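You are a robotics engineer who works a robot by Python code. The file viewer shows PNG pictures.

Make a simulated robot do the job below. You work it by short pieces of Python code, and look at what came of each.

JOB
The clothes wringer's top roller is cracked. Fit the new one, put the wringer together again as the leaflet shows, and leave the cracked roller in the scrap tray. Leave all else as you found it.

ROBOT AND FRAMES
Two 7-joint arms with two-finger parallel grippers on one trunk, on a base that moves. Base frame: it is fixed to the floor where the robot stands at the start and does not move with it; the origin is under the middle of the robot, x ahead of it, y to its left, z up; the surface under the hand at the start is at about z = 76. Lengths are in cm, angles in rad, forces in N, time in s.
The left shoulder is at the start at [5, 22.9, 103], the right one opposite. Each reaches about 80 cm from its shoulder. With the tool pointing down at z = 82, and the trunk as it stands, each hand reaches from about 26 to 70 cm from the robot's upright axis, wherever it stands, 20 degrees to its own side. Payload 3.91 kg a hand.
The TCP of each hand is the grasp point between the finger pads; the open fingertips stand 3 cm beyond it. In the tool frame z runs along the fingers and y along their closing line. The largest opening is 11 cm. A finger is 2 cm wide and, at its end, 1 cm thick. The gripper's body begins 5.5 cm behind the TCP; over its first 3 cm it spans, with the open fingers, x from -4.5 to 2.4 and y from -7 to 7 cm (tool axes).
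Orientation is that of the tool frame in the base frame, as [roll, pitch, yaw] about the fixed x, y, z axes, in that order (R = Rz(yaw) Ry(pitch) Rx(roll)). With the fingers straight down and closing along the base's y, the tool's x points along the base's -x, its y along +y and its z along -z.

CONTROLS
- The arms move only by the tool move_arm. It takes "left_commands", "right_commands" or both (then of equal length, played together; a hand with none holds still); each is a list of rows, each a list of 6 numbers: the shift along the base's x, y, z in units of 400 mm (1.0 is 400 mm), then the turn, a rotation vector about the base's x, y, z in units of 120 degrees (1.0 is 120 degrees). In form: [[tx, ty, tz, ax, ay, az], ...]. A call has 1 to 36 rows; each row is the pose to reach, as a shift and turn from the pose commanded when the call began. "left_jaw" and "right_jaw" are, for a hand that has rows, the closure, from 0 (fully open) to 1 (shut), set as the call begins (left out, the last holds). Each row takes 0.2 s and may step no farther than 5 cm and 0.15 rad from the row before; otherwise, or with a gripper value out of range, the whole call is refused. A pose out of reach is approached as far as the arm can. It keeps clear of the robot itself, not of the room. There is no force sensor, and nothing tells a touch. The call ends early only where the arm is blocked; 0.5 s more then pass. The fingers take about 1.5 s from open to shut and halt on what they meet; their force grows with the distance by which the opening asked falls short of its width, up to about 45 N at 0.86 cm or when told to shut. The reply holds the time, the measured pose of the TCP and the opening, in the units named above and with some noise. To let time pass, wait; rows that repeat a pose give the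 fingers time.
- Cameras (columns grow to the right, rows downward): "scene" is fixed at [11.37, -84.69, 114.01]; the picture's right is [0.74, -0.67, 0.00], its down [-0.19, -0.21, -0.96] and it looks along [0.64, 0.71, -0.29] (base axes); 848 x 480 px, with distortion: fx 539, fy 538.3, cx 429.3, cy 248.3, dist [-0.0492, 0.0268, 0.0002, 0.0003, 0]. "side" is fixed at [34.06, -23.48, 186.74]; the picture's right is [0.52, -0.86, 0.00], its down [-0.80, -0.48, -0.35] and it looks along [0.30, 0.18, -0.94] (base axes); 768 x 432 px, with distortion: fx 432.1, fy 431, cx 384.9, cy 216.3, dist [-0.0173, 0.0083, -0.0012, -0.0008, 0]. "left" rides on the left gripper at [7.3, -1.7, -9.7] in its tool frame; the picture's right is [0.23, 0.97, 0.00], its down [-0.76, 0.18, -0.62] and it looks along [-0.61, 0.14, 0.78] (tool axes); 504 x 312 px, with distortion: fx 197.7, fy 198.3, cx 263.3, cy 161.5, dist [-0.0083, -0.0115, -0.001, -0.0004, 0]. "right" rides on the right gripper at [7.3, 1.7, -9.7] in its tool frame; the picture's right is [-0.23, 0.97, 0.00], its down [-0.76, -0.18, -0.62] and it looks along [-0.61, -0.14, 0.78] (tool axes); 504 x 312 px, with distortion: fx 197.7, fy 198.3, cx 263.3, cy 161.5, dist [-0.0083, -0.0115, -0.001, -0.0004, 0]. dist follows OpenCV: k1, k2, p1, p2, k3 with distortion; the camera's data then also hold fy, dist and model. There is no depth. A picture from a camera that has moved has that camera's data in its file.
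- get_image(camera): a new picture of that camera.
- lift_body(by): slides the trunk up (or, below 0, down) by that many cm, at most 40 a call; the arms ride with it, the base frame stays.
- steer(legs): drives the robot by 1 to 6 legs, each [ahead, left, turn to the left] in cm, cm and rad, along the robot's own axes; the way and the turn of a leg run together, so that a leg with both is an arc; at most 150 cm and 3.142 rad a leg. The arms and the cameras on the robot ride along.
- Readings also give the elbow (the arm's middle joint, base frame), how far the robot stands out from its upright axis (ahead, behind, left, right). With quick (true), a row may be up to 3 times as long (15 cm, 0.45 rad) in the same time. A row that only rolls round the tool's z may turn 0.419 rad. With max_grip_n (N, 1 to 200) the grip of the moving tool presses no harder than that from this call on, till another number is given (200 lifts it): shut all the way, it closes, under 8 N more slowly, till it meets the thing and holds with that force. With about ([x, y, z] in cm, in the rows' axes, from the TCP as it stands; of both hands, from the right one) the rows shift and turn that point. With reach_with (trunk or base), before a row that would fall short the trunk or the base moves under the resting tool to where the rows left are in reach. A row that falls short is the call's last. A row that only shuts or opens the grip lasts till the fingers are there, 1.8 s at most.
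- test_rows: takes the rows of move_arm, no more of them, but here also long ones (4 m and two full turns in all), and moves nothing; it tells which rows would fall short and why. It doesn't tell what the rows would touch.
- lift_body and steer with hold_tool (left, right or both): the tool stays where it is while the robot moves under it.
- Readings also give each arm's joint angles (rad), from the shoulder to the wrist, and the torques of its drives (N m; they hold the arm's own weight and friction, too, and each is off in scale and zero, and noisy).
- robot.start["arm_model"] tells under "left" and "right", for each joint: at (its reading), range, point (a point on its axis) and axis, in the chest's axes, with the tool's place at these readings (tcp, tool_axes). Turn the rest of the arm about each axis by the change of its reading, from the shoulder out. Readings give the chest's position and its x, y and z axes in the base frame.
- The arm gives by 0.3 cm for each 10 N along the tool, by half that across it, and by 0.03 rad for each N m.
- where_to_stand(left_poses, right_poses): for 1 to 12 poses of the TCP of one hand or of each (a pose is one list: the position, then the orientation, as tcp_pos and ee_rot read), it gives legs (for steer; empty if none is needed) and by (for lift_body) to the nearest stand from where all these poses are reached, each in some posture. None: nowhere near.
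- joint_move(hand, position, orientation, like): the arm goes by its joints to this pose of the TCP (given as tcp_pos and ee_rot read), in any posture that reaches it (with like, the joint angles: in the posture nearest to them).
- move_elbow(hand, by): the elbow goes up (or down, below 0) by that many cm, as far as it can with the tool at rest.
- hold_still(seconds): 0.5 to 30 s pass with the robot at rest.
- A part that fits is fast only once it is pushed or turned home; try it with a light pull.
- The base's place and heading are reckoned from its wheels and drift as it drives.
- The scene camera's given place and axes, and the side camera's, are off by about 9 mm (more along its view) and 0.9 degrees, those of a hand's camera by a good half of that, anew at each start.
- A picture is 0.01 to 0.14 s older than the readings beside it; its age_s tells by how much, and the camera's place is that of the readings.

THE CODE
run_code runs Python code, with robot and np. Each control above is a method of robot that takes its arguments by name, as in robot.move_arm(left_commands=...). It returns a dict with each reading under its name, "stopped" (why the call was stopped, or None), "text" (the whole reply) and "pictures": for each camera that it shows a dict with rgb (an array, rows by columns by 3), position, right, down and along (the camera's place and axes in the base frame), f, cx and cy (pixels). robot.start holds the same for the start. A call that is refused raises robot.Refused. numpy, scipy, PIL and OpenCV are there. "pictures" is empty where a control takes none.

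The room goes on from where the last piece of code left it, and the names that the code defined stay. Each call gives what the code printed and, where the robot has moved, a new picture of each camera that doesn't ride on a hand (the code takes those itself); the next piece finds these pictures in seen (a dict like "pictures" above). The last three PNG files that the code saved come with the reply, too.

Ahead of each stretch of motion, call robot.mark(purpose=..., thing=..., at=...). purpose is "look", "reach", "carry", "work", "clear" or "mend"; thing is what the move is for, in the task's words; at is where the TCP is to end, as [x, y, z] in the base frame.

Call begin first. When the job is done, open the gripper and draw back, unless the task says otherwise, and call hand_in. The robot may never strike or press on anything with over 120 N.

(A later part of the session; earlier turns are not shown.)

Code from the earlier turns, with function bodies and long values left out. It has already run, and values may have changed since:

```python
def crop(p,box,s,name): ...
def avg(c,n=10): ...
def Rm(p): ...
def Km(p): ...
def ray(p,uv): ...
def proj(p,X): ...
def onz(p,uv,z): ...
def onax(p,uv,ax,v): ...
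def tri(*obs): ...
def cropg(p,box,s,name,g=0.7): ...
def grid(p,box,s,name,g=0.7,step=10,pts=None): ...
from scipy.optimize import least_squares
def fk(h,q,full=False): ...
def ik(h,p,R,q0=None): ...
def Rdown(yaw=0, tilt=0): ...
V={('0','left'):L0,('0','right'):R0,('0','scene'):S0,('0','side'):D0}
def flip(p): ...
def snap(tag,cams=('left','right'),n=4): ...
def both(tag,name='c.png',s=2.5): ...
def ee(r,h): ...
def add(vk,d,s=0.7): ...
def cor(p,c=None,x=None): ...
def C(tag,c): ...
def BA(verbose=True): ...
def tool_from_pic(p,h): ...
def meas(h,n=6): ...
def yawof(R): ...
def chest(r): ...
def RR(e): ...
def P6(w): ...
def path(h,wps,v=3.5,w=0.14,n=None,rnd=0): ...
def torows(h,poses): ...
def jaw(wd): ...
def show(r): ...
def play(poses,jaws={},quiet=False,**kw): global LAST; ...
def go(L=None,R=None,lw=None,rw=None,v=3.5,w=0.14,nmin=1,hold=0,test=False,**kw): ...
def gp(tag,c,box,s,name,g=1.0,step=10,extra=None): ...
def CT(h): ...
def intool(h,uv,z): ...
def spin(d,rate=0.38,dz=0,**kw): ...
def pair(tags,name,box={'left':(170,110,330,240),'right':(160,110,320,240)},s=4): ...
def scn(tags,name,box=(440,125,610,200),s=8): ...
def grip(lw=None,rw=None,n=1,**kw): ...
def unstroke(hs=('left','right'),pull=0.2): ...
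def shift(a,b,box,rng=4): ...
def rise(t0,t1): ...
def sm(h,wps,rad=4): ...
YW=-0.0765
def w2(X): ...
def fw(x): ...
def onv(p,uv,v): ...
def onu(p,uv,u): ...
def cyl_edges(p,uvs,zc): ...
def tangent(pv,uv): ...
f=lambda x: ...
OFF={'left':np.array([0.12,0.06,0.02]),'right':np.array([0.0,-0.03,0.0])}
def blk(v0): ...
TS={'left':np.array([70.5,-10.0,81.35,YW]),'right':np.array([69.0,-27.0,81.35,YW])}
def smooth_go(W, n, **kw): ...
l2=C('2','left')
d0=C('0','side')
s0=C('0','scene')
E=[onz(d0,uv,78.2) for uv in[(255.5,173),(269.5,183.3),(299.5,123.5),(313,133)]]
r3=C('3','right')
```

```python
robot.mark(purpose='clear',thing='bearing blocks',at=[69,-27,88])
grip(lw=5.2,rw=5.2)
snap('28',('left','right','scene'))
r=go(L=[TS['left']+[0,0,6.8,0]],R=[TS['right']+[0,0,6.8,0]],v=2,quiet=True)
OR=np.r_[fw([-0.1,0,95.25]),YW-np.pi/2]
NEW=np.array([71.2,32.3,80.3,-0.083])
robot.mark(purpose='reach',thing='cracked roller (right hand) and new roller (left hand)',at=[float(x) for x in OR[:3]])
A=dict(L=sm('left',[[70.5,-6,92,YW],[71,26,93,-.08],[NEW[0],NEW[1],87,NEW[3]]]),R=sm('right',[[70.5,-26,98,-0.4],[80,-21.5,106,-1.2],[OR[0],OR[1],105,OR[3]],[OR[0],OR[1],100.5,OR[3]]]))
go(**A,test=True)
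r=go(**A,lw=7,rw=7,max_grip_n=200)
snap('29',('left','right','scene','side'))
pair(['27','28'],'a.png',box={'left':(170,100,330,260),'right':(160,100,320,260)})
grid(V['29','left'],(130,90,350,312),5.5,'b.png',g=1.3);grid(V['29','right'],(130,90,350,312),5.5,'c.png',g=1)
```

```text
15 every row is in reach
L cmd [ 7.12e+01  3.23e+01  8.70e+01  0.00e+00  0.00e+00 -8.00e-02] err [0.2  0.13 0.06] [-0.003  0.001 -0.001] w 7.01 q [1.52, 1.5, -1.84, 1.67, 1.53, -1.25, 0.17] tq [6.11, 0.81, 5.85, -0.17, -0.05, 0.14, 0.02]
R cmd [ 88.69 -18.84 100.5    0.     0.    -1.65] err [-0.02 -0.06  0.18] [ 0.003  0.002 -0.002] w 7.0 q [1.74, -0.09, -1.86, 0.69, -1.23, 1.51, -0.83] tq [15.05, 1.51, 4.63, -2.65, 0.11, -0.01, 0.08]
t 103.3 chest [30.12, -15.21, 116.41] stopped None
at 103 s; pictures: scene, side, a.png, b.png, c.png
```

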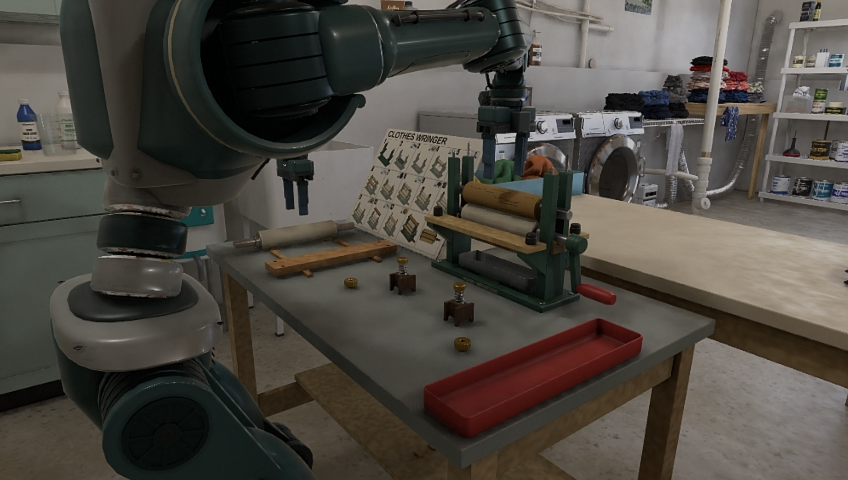

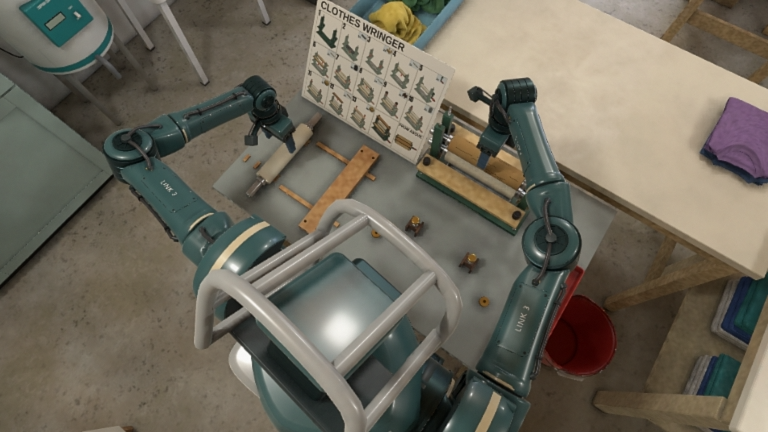

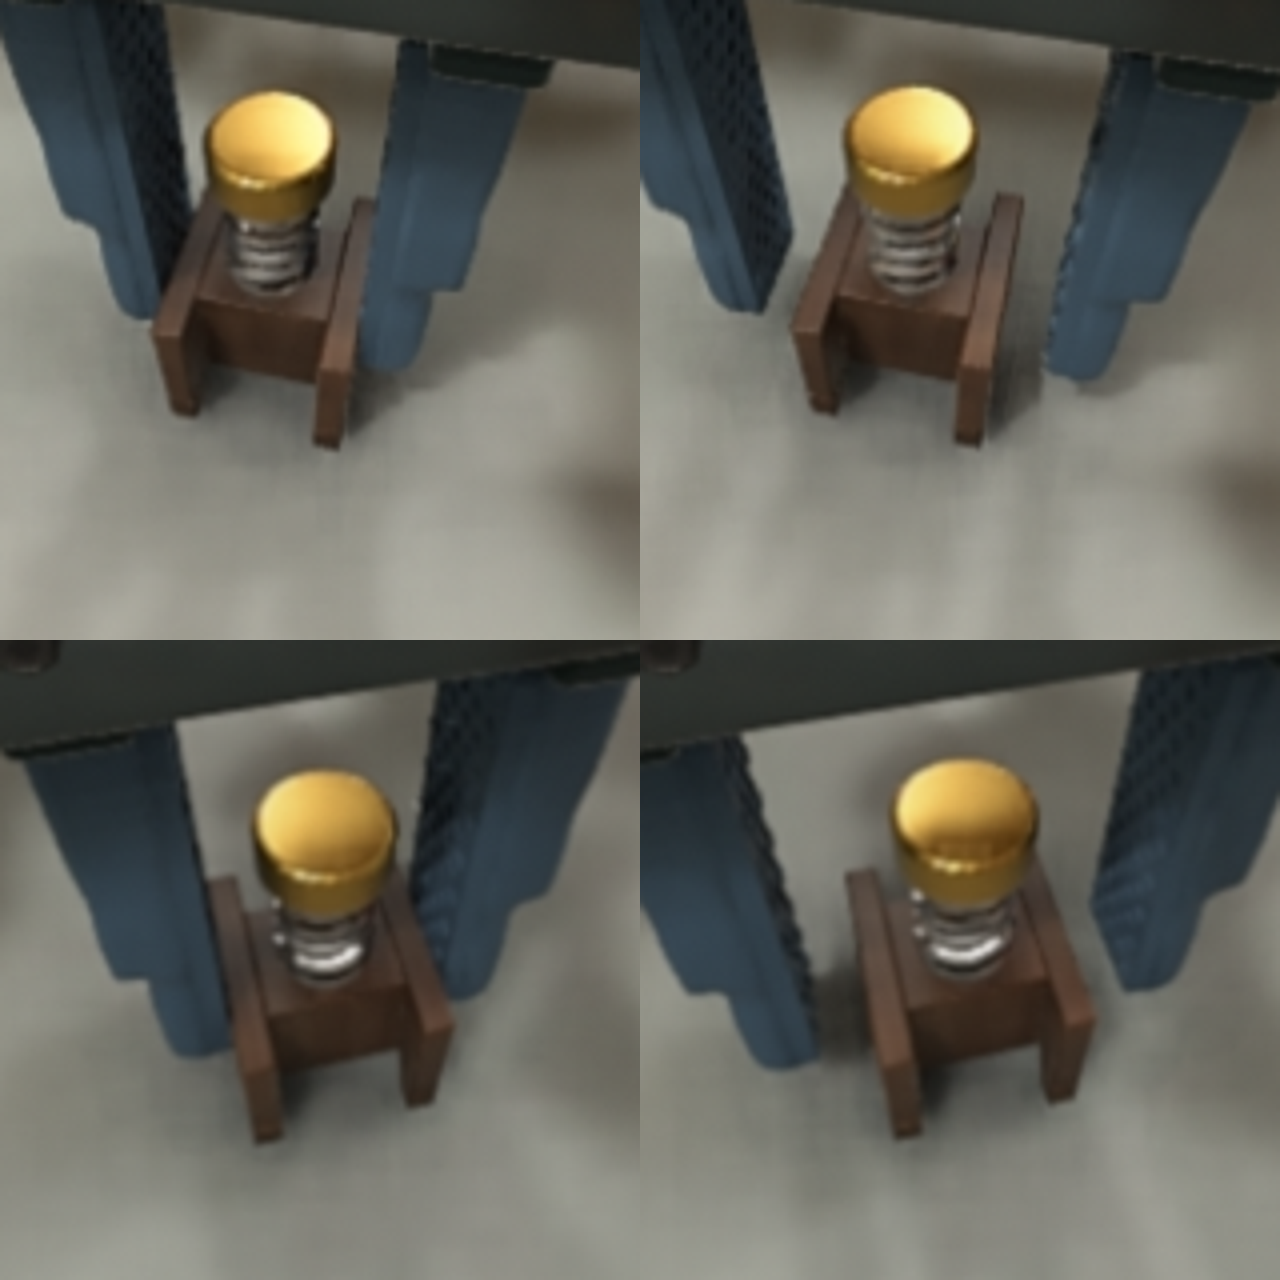

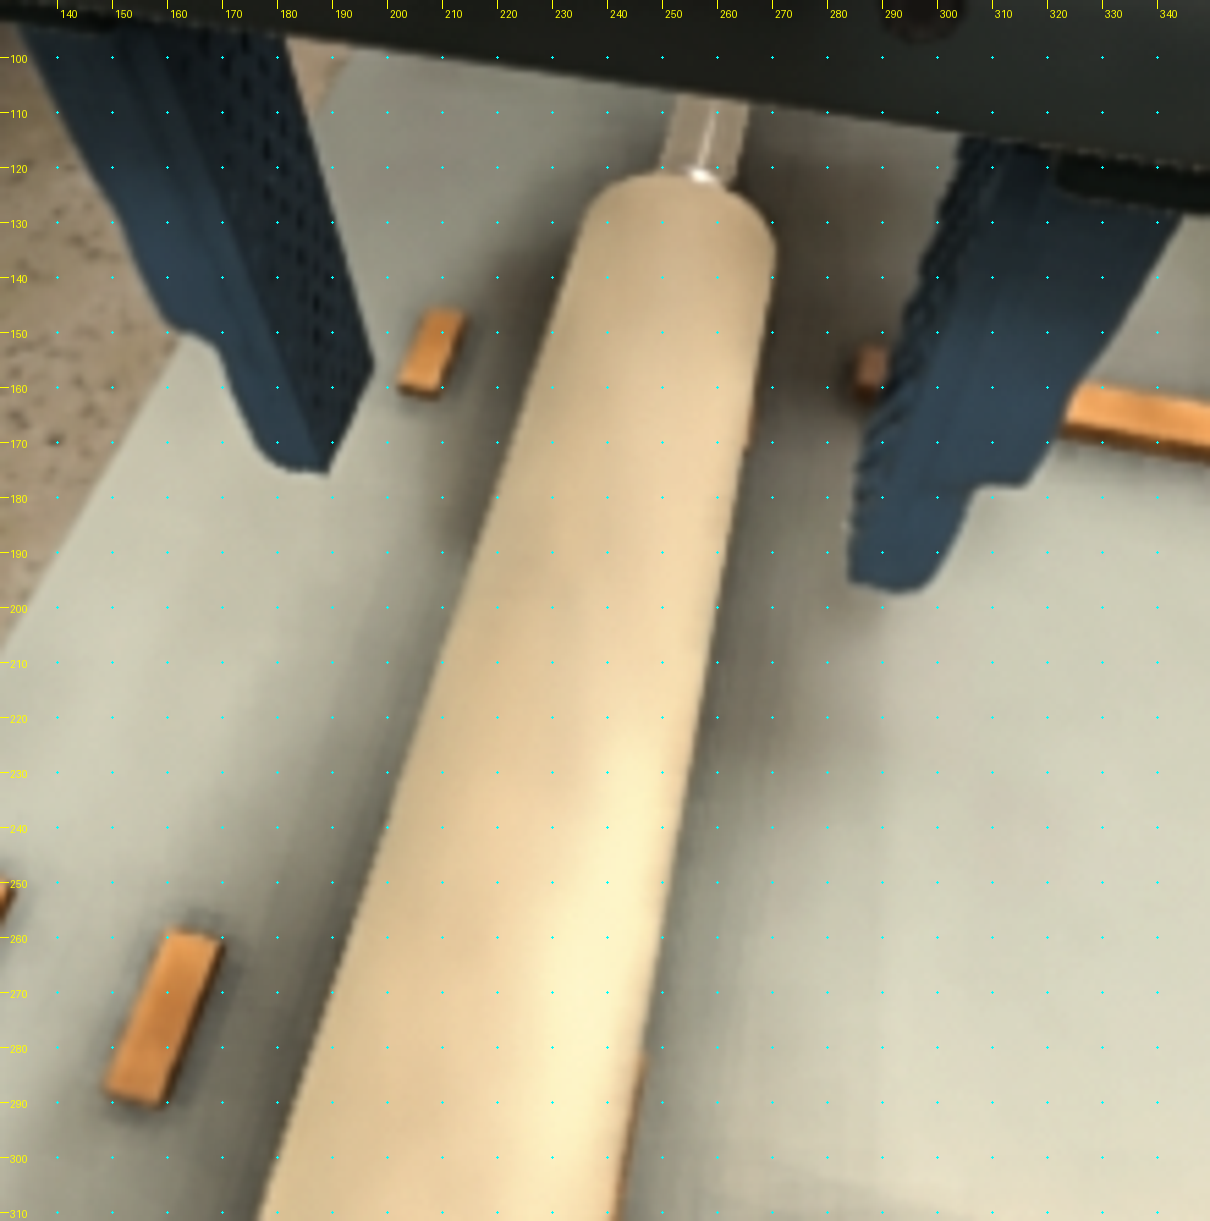

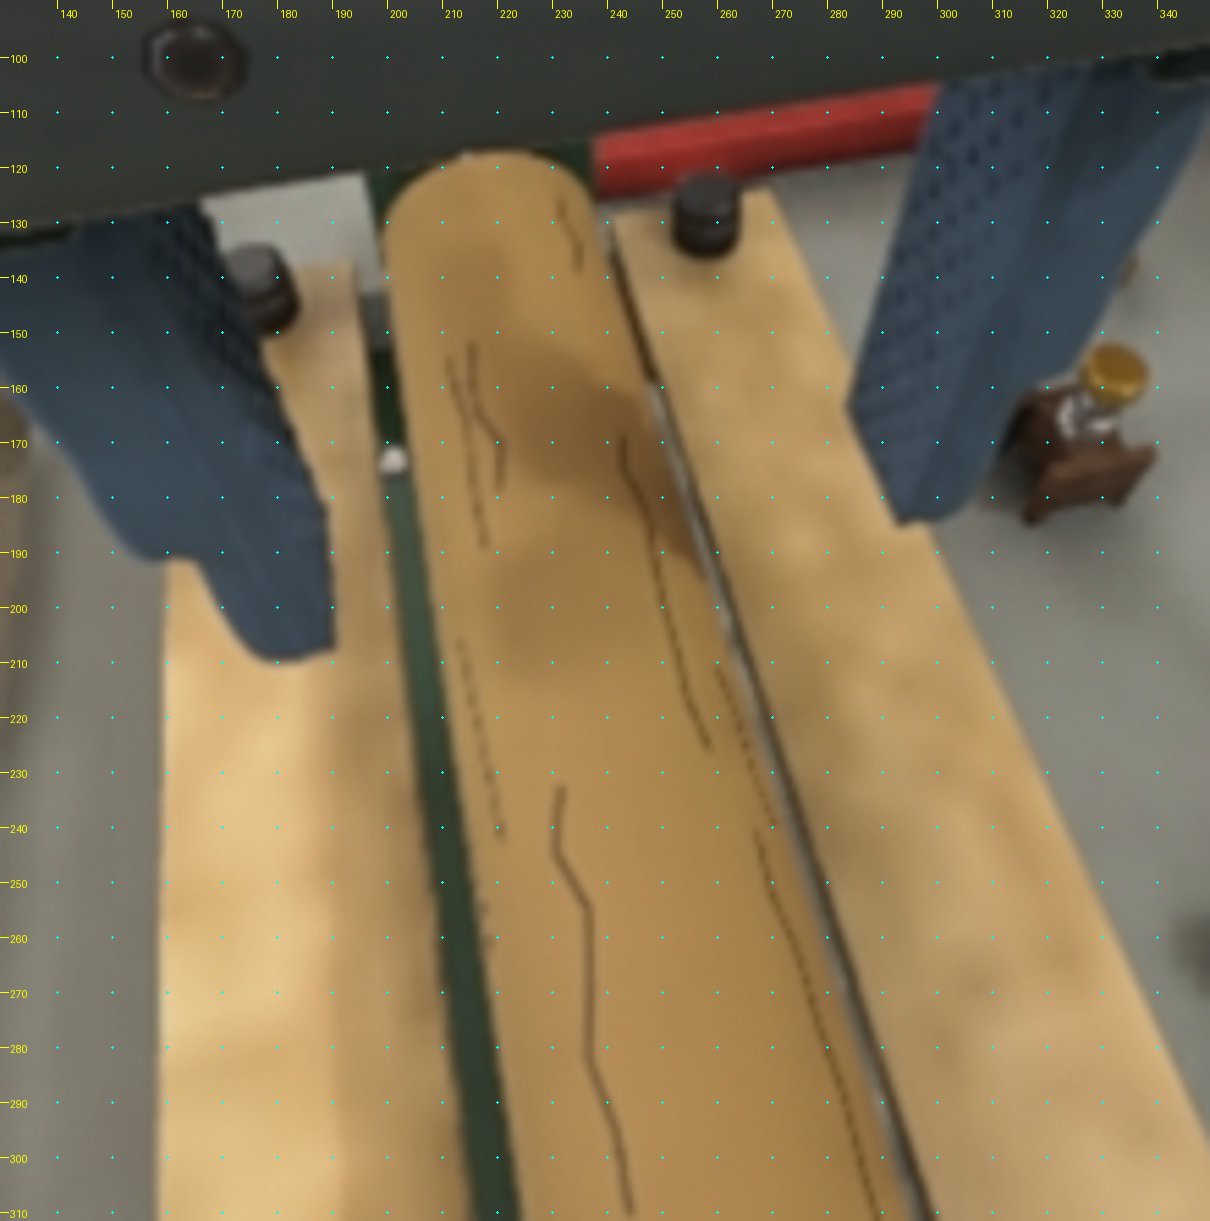

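```python
def fitcyl(h,edge,end,zt=None,rad=None):
    c=CT(h);o=c['position'];rays=[ray(c,uv) for uv in edge]
    def f(x):
        y0,a,z,rr=x;ax=np.array([np.cos(a),np.sin(a),0]);p0=np.array([0,y0,z]);res=[]
        for d in rays:
            n=np.cross(d,ax);n/=np.linalg.norm(n);res.append(abs(n@(p0-o))-rr)
        if zt is not None: res.append(z-zt)
        if rad is not None: res.append(3*(rr-rad))
        return res
    s=least_squares(f,[0,0,zt or 2,2.15]);y0,a,z,rr=s.x
    e=onz(c,end,z-rr) if end is not None else None
    print(h,'y0,ang,z,r',s.x.round(3),'res',np.round(s.fun,2),'end',None if e is None else e.round(2));return s.x,e
fitcyl('left',[(232.5,140),(217.5,185),(199,243),(177.5,308),(270,142),(263,185),(252.5,245),(241.3,308)],(253.5,120.8),zt=87.06-78.2)
fitcyl('right',[(200.3,140),(206.5,188),(215,245),(223.5,308),(239.5,135),(256,193),(274.5,247),(294,308)],(219,117),zt=100.6-93.2)
```

```text
left y0,ang,z,r [ 2.710e-01 -4.000e-03  8.860e+00  2.288e+00] res [ 0.    0.02 -0.02  0.   -0.01  0.03  0.   -0.02 -0.  ] end [-9.74  0.39  6.57]
right y0,ang,z,r [ 4.230e-01 -1.000e-03  7.399e+00  2.221e+00] res [-0.03  0.02 -0.02  0.02  0.03 -0.11  0.03  0.05 -0.  ] end [-9.67  0.16  5.18]
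at 103 s; pictures: none, as the robot has not moved
```

```python
OR[0]+=0.38;OR[1]-=0.03;NEW[1]+=0.25;NEW[0]+=0.0;NEW[3]+=0.004
r=go(L=[NEW],R=[OR],v=1.8,quiet=True)
r=grip(lw=0,rw=0);show(r)
snap('30',('left','right','scene'))
robot.mark(purpose='carry',thing='cracked roller to the scrap tray',at=[64.6,-47.85,80.6])
ORc=OR.copy();ORc[0]-=0.27
r=go(L=[NEW+[0,0,5,0]],R=[ORc+[0.1,0,0.8,0],ORc+[0,0,2,0],ORc+[0,0,5,0]],v=1.0)
snap('31',('left','right','scene','side'))
scn(['30','31'],'a.png',box=(440,120,620,240),s=6)
pair(['30','31'],'b.png',box={'left':(130,90,350,312),'right':(130,90,350,312)},s=2.8)
```

```text
L cmd [ 7.120e+01  3.255e+01  8.030e+01  0.000e+00  0.000e+00 -8.000e-02] err [0.06 0.12 0.03] [ 0.006 -0.     0.   ] w 4.54 q [1.37, 1.42, -1.9, 1.58, 1.52, -1.05, 0.18] tq [6.48, 1.0, 4.97, 1.49, 0.89, -0.05, 0.02]
R cmd [ 89.07 -18.87  95.25   0.     0.    -1.65] err [-0.05 -0.02  0.09] [0.    0.002 0.001] w 4.52 q [1.64, -0.11, -1.89, 0.65, -1.26, 1.43, -0.84] tq [16.0, 0.12, 5.17, -3.48, -0.13, -0.75, -0.02]
t 106.0 chest [30.09, -15.17, 116.41] stopped None
L cmd [ 7.120e+01  3.255e+01  8.530e+01  0.000e+00  0.000e+00 -8.000e-02] err [ 0.1  0.2 -0.1] [ 0.003  0.001 -0.001] w 4.54 q [1.44, 1.49, -1.82, 1.66, 1.52, -1.2, 0.18] tq [8.74, 1.04, 8.37, -0.37, 0.05, 0.07, 0.0]
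R cmd [ 88.8  -18.87 100.25   0.     0.    -1.65] err [0.04 0.06 0.06] [-0.    -0.004  0.002] w 4.52 q [1.73, -0.08, -1.85, 0.7, -1.24, 1.5, -0.82] tq [19.97, 1.35, 6.71, -4.09, 0.18, 0.04, -0.07]
t 108.5 chest [30.31, -15.15, 116.31] stopped None
at 108 s; pictures: scene, side, a.png, b.png
```

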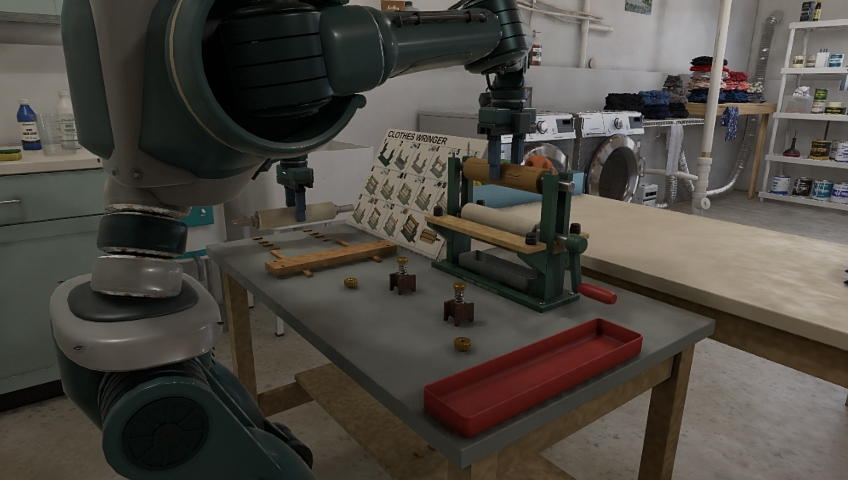

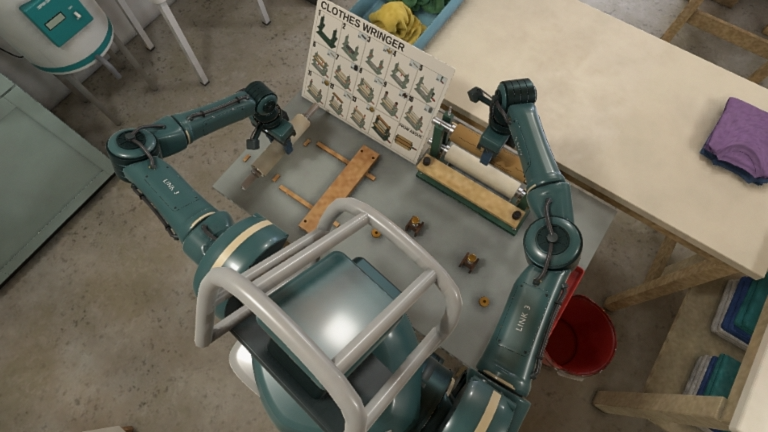

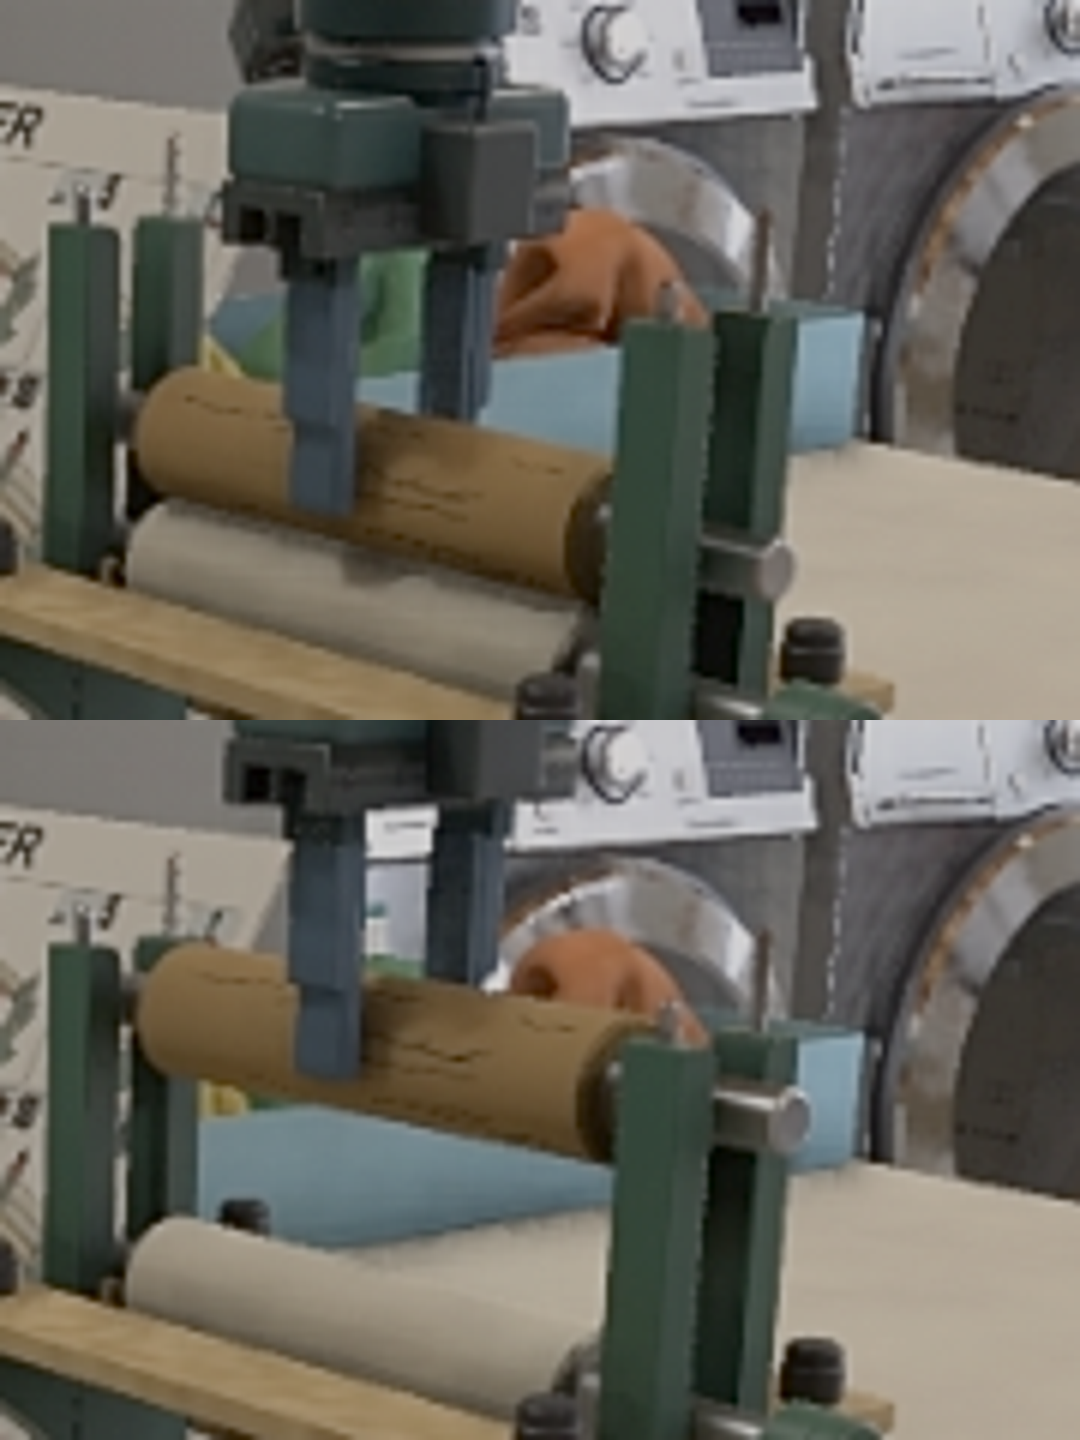

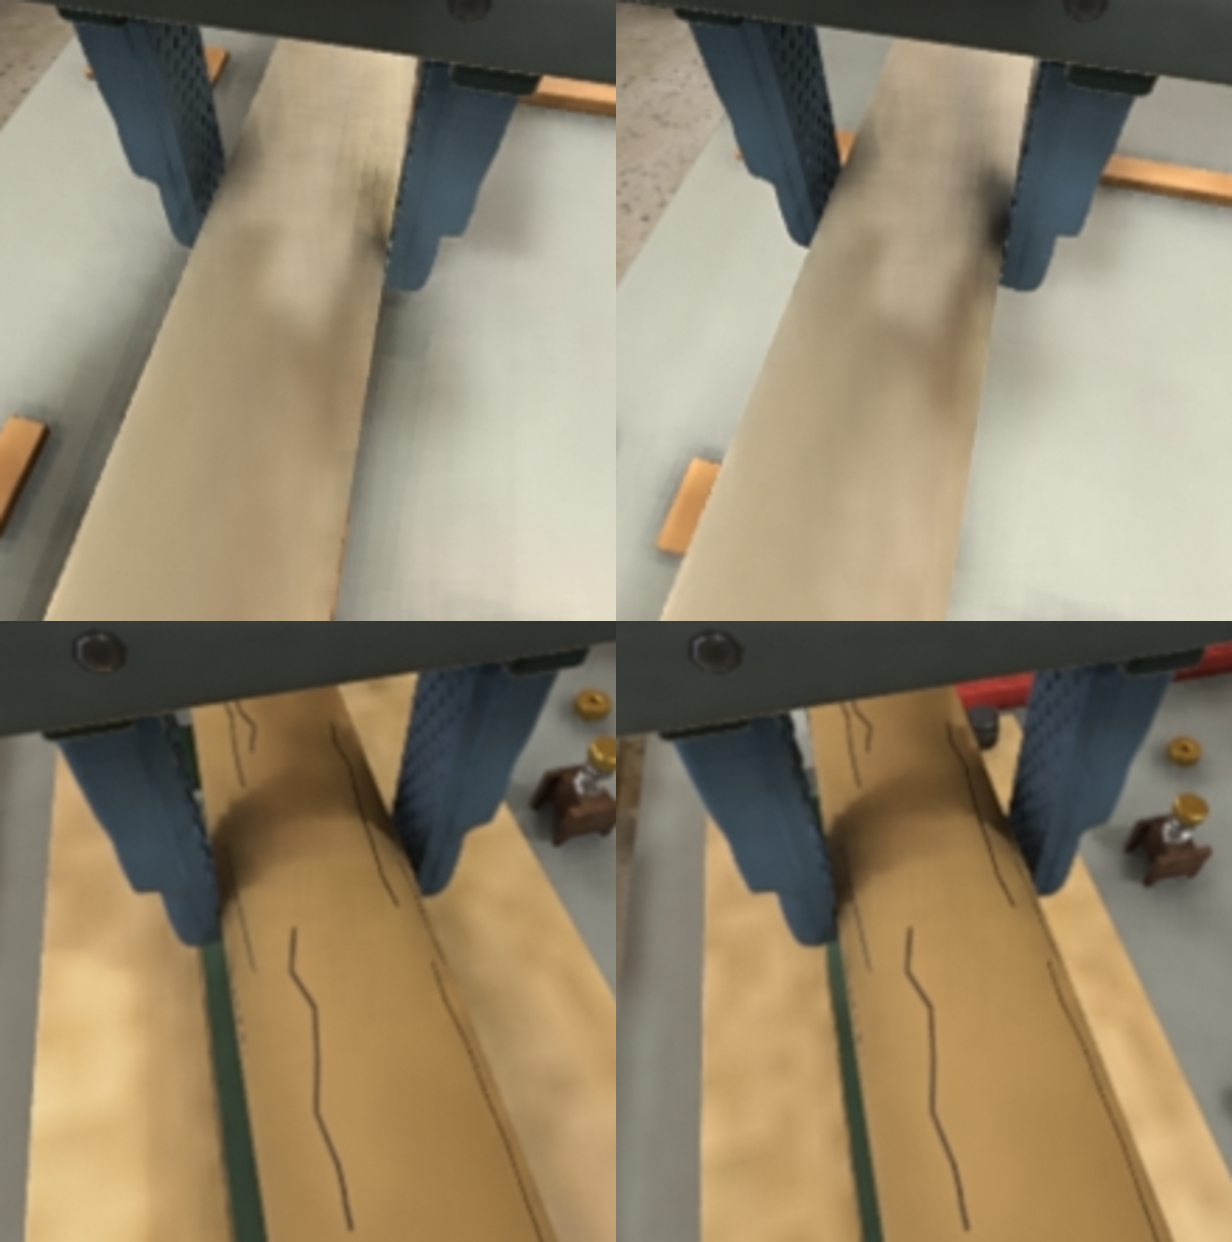

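```python
r=go(L=[NEW+[0,0,11,0]],R=[ORc+[0,0,10.2,0]],v=1.6,quiet=True)
TT_=np.array([64.6,-47.85,80.65,-0.083])
NR_=np.r_[fw([0,0,95.3])-OFF['left'],YW-np.pi/2]
W={'left':sm('left',[[71,30,101,-0.15],[72,15,108,-0.8],[79,-12,109,-1.55],[NR_[0],NR_[1],109,NR_[3]],[NR_[0],NR_[1],107.3,NR_[3]]],rad=6),
   'right':sm('right',[[ORc[0],ORc[1],107.3,ORc[3]],[80,-23,107.5,-1.57],[68,-40,103,-0.6],[*TT_[:2],95,TT_[3]],[*TT_[:2],84.5,TT_[3]]],rad=5)}
go(L=W['left'],R=W['right'],test=True)
r=smooth_go(W,34)
snap('32',('left','right','scene','side'))
both('32');grid(C('32','side'),(410,90,600,400),4.5,'a.png');scn(['32'],'b.png',box=(410,280,660,450),s=5)
```

```text
20 every row is in reach
L cmd [ 88.67 -18.91 107.3    0.     0.    -1.65] err [-0.01  0.28 -0.1 ] [-0.002  0.001  0.005] w 4.54 q [1.73, -0.04, -1.53, 0.71, 1.65, -1.71, -0.81] tq [20.71, 0.84, 5.76, -1.16, 0.08, 0.04, -0.03]
R cmd [ 6.460e+01 -4.785e+01  8.450e+01  0.000e+00  0.000e+00 -8.000e-02] err [0.09 0.   0.15] [ 0.003  0.006 -0.004] w 4.52 q [1.55, 1.16, -2.01, 2.04, -1.79, 1.17, -2.22] tq [10.78, -0.26, 9.52, 0.27, 0.11, 0.06, 0.0]
t 117.6 chest [30.3, -15.18, 116.95] stopped None
at 118 s; pictures: scene, side, c.png, a.png, b.png
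```

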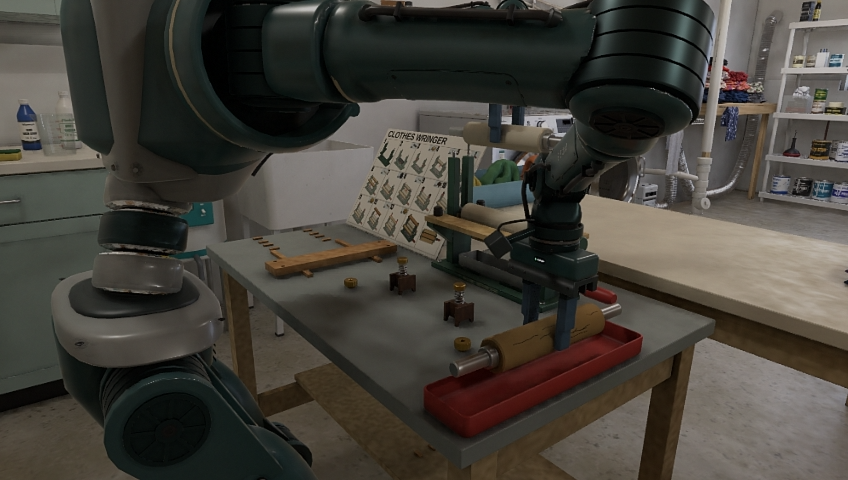

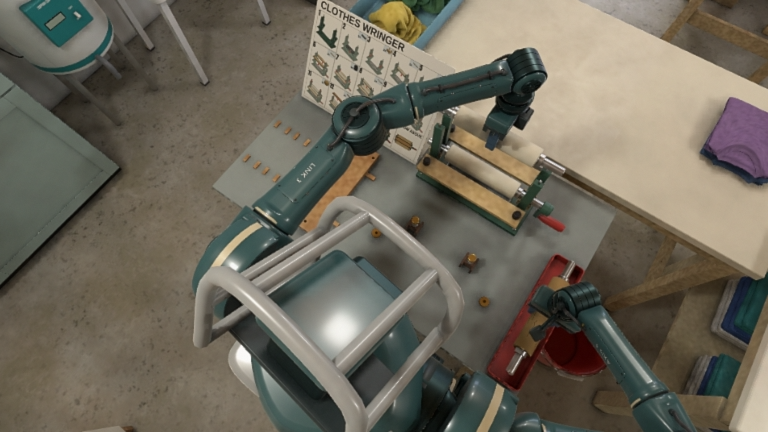

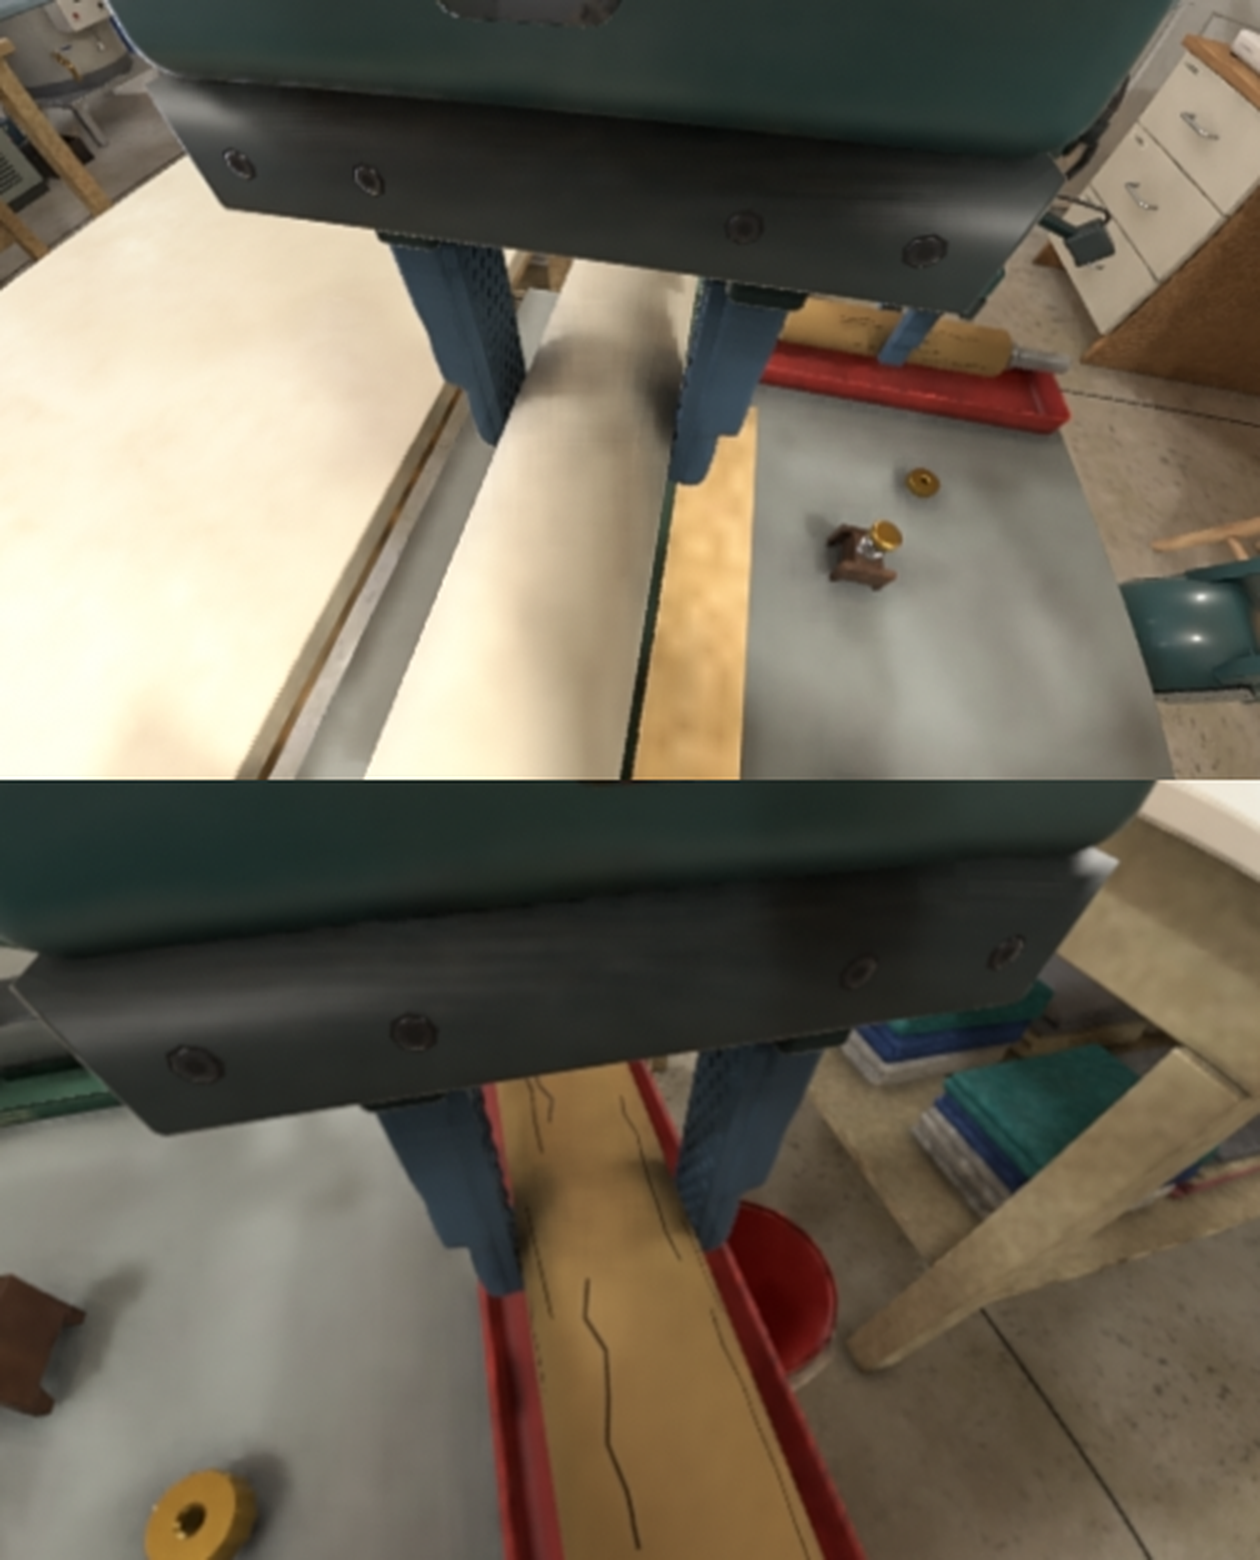

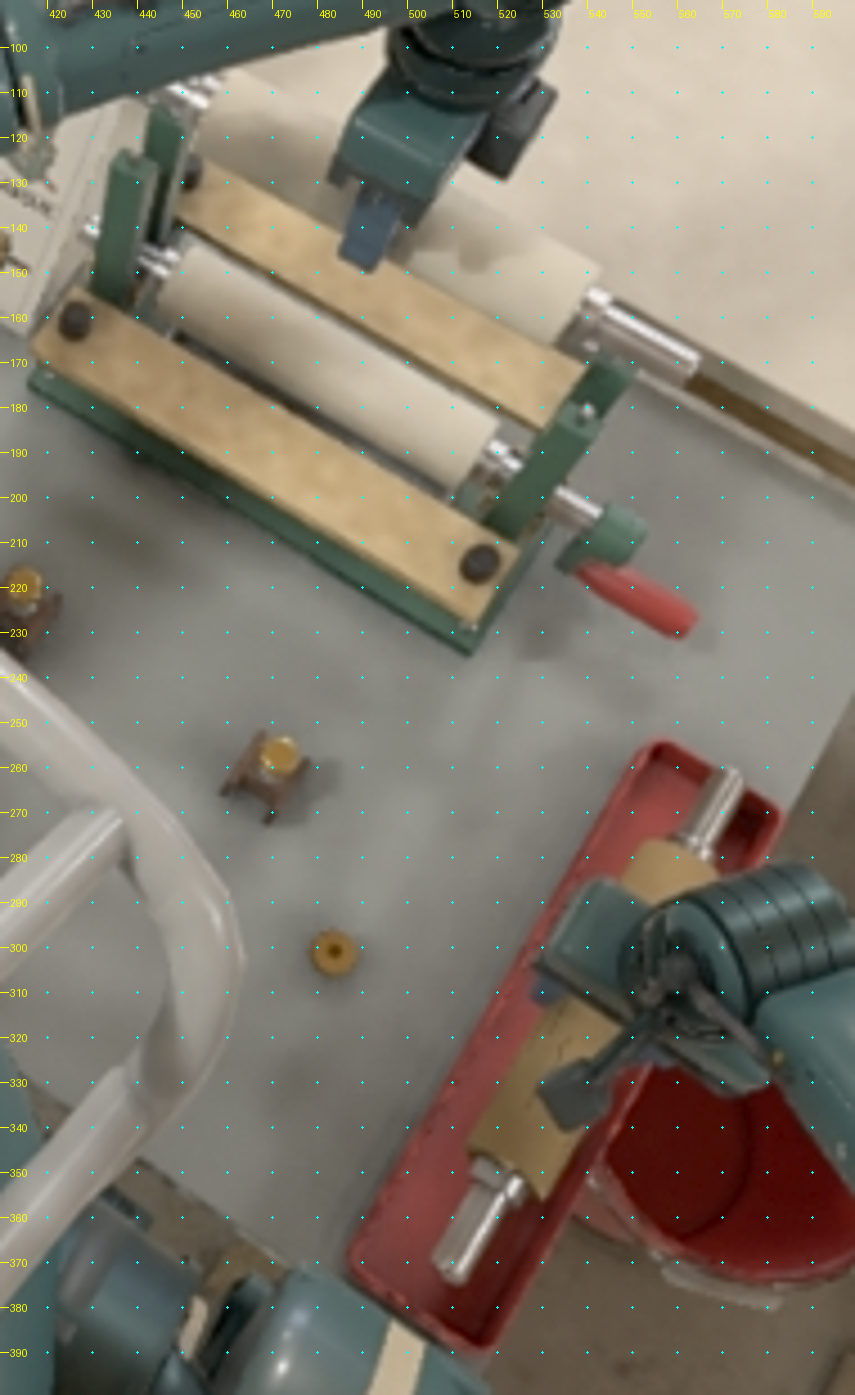

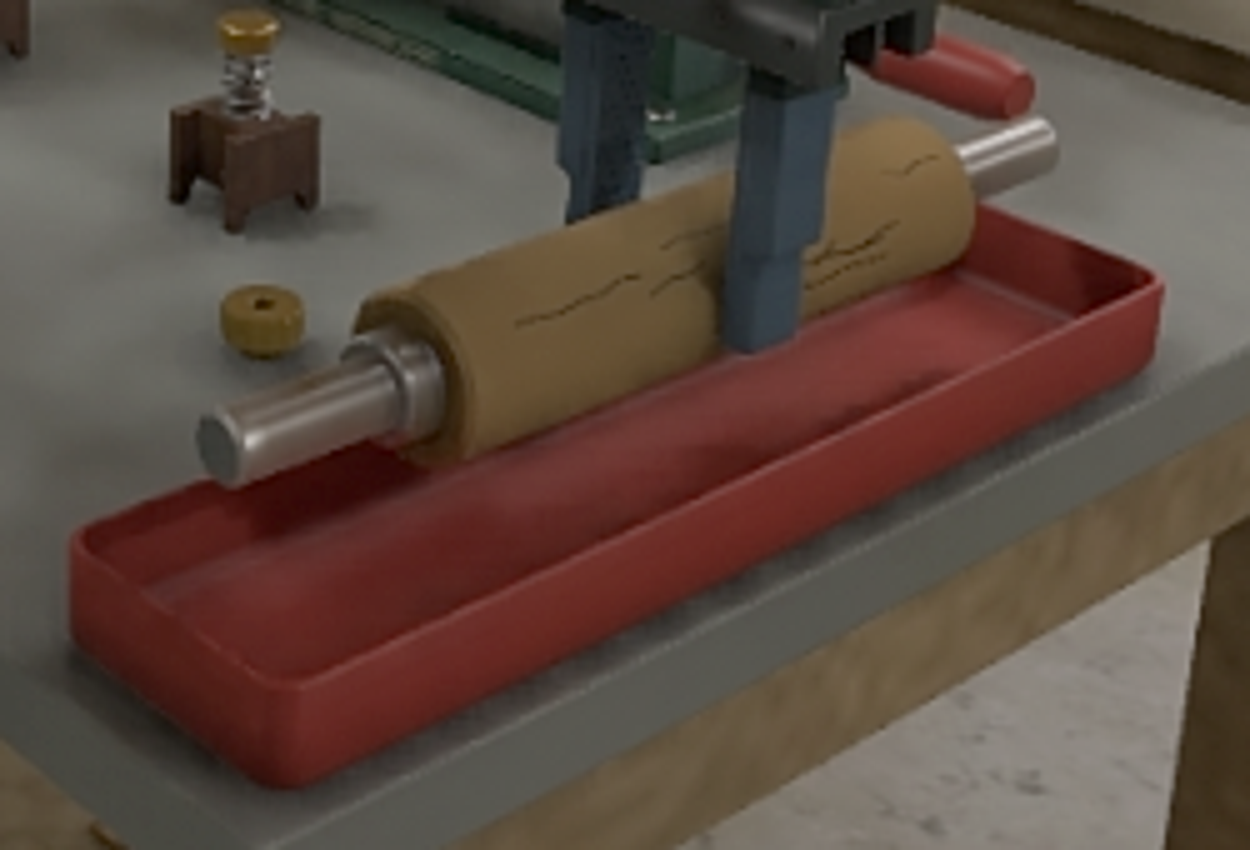

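```python
print([intool('right',uv,5.65).round(2) for uv in[(191.3,205.5),(199,309.5),(257.5,113.5),(344.3,309.5)]])
s=C('32','scene');d=C('32','side')
print('old ends',tri((s,(410+217/5-.5,280+450/5-.5)),(d,(509.8,372.5))),tri((s,(410+1048/5-.5,280+140/5-.5)),(d,(572.3,261))))
def rolpts(c,z):
    return [fw([c[0]+du,c[1]+dv,z]) for du,dv in[(0,-15.75),(0,15.75),(-2.27,-9.85),(2.27,-9.85),(-2.27,9.85),(2.27,9.85),(-.9,-15.75),(.9,-15.75)]]
d31=C('31','side')
grid(d31,(425,95,570,205),9,'a.png',pts=proj(d31,rolpts((0,0),98.25)))
grid(d,(425,95,570,205),9,'b.png',pts=proj(d,rolpts((0,0),105.15)))
```

```text
[array([-0.44,  3.92,  5.65]), array([6.2 , 3.99, 5.65]), array([-9.78, -4.27,  5.65]), array([ 8.18, -4.44,  5.65])]
old ends (array([ 48.94, -46.49,  82.57]), [0.07, 0.07]) (array([ 80.89, -49.23,  82.33]), [0.12, 0.12])
at 118 s; pictures: a.png, b.png
```

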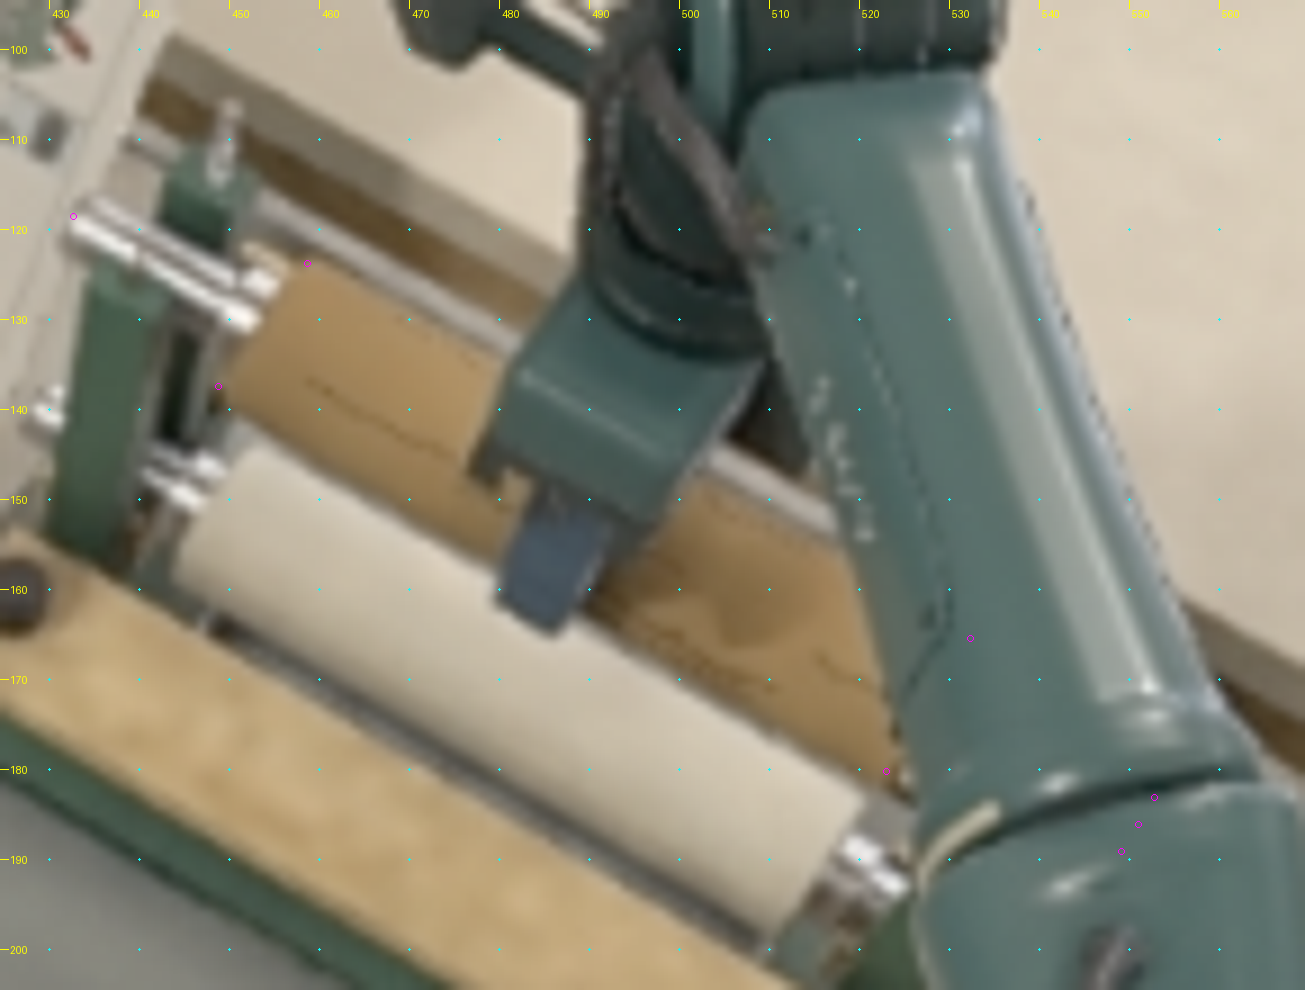

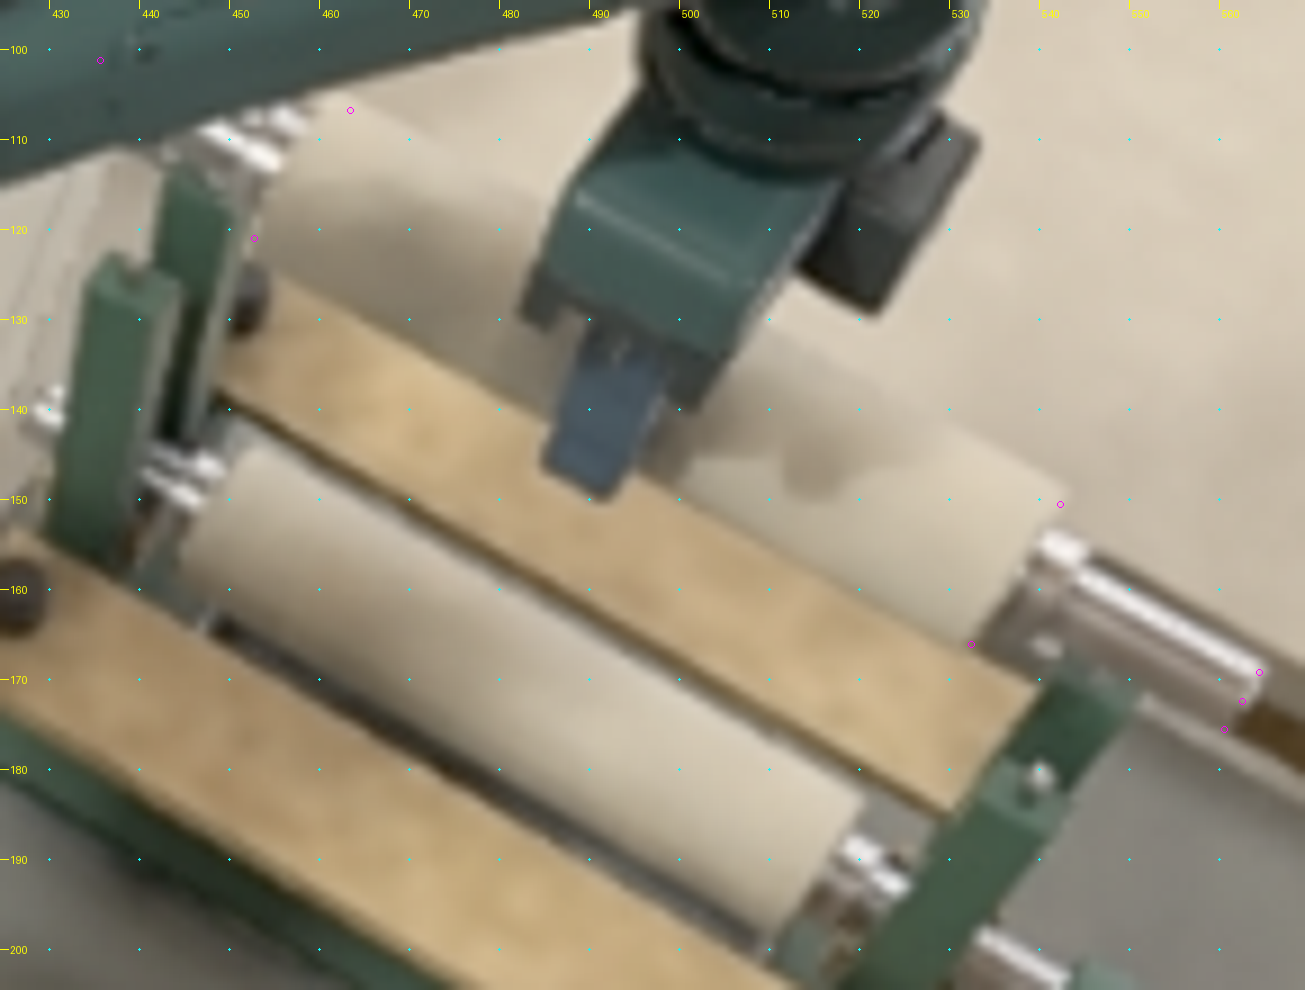

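```python
TT_[:2]+=[-0.3,-0.18];TT_[2]=80.5
r=go(L=[NR_+[0,0,8.3,0]],R=[TT_+[0,0,3,0],TT_+[0,0,.6,0]],v=1.2)
r=go(R=[TT_],v=0.3)
snap('33',('left','right','scene','side'))
d=C('33','side')
grid(d,(425,95,570,205),9,'a.png',pts=proj(d,rolpts((0,0),101.5)));scn(['33'],'b.png',box=(410,280,660,450),s=5)
```

```text
L cmd [ 88.67 -18.91 103.58   0.     0.    -1.65] err [-0.01  0.01 -0.01] [-0.002  0.001  0.005] w 4.54 q [1.66, -0.01, -1.54, 0.76, 1.61, -1.66, -0.79] tq [20.94, 0.57, 6.2, -0.89, 0.08, 0.02, -0.03]
R cmd [ 6.430e+01 -4.803e+01  8.110e+01  0.000e+00  0.000e+00 -8.000e-02] err [-0.02 -0.11 -0.06] [ 0.003  0.006 -0.004] w 4.52 q [1.47, 1.14, -2.03, 1.99, -1.86, 1.09, -2.2] tq [11.22, 0.45, 8.6, 1.21, 0.16, 0.17, 0.02]
t 119.0 chest [30.3, -15.19, 116.95] stopped None
L cmd [ 88.67 -18.91 103.58   0.     0.    -1.65] err [-0.04  0.04  0.12] [-0.002  0.001  0.005] w 4.54 q [1.66, -0.01, -1.54, 0.76, 1.61, -1.66, -0.79] tq [20.01, 0.3, 5.97, -0.72, 0.02, 0.14, 0.01]
R cmd [ 6.430e+01 -4.803e+01  8.050e+01  0.000e+00  0.000e+00 -8.000e-02] err [-0.01 -0.15  0.34] [-0.     0.002 -0.003] w 4.52 q [1.46, 1.14, -2.03, 1.99, -1.87, 1.09, -2.2] tq [7.65, -0.67, 6.39, 0.22, 0.28, -0.43, 0.01]
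t 119.8 chest [30.11, -15.1, 116.99] stopped None
at 120 s; pictures: scene, side, a.png, b.png
```

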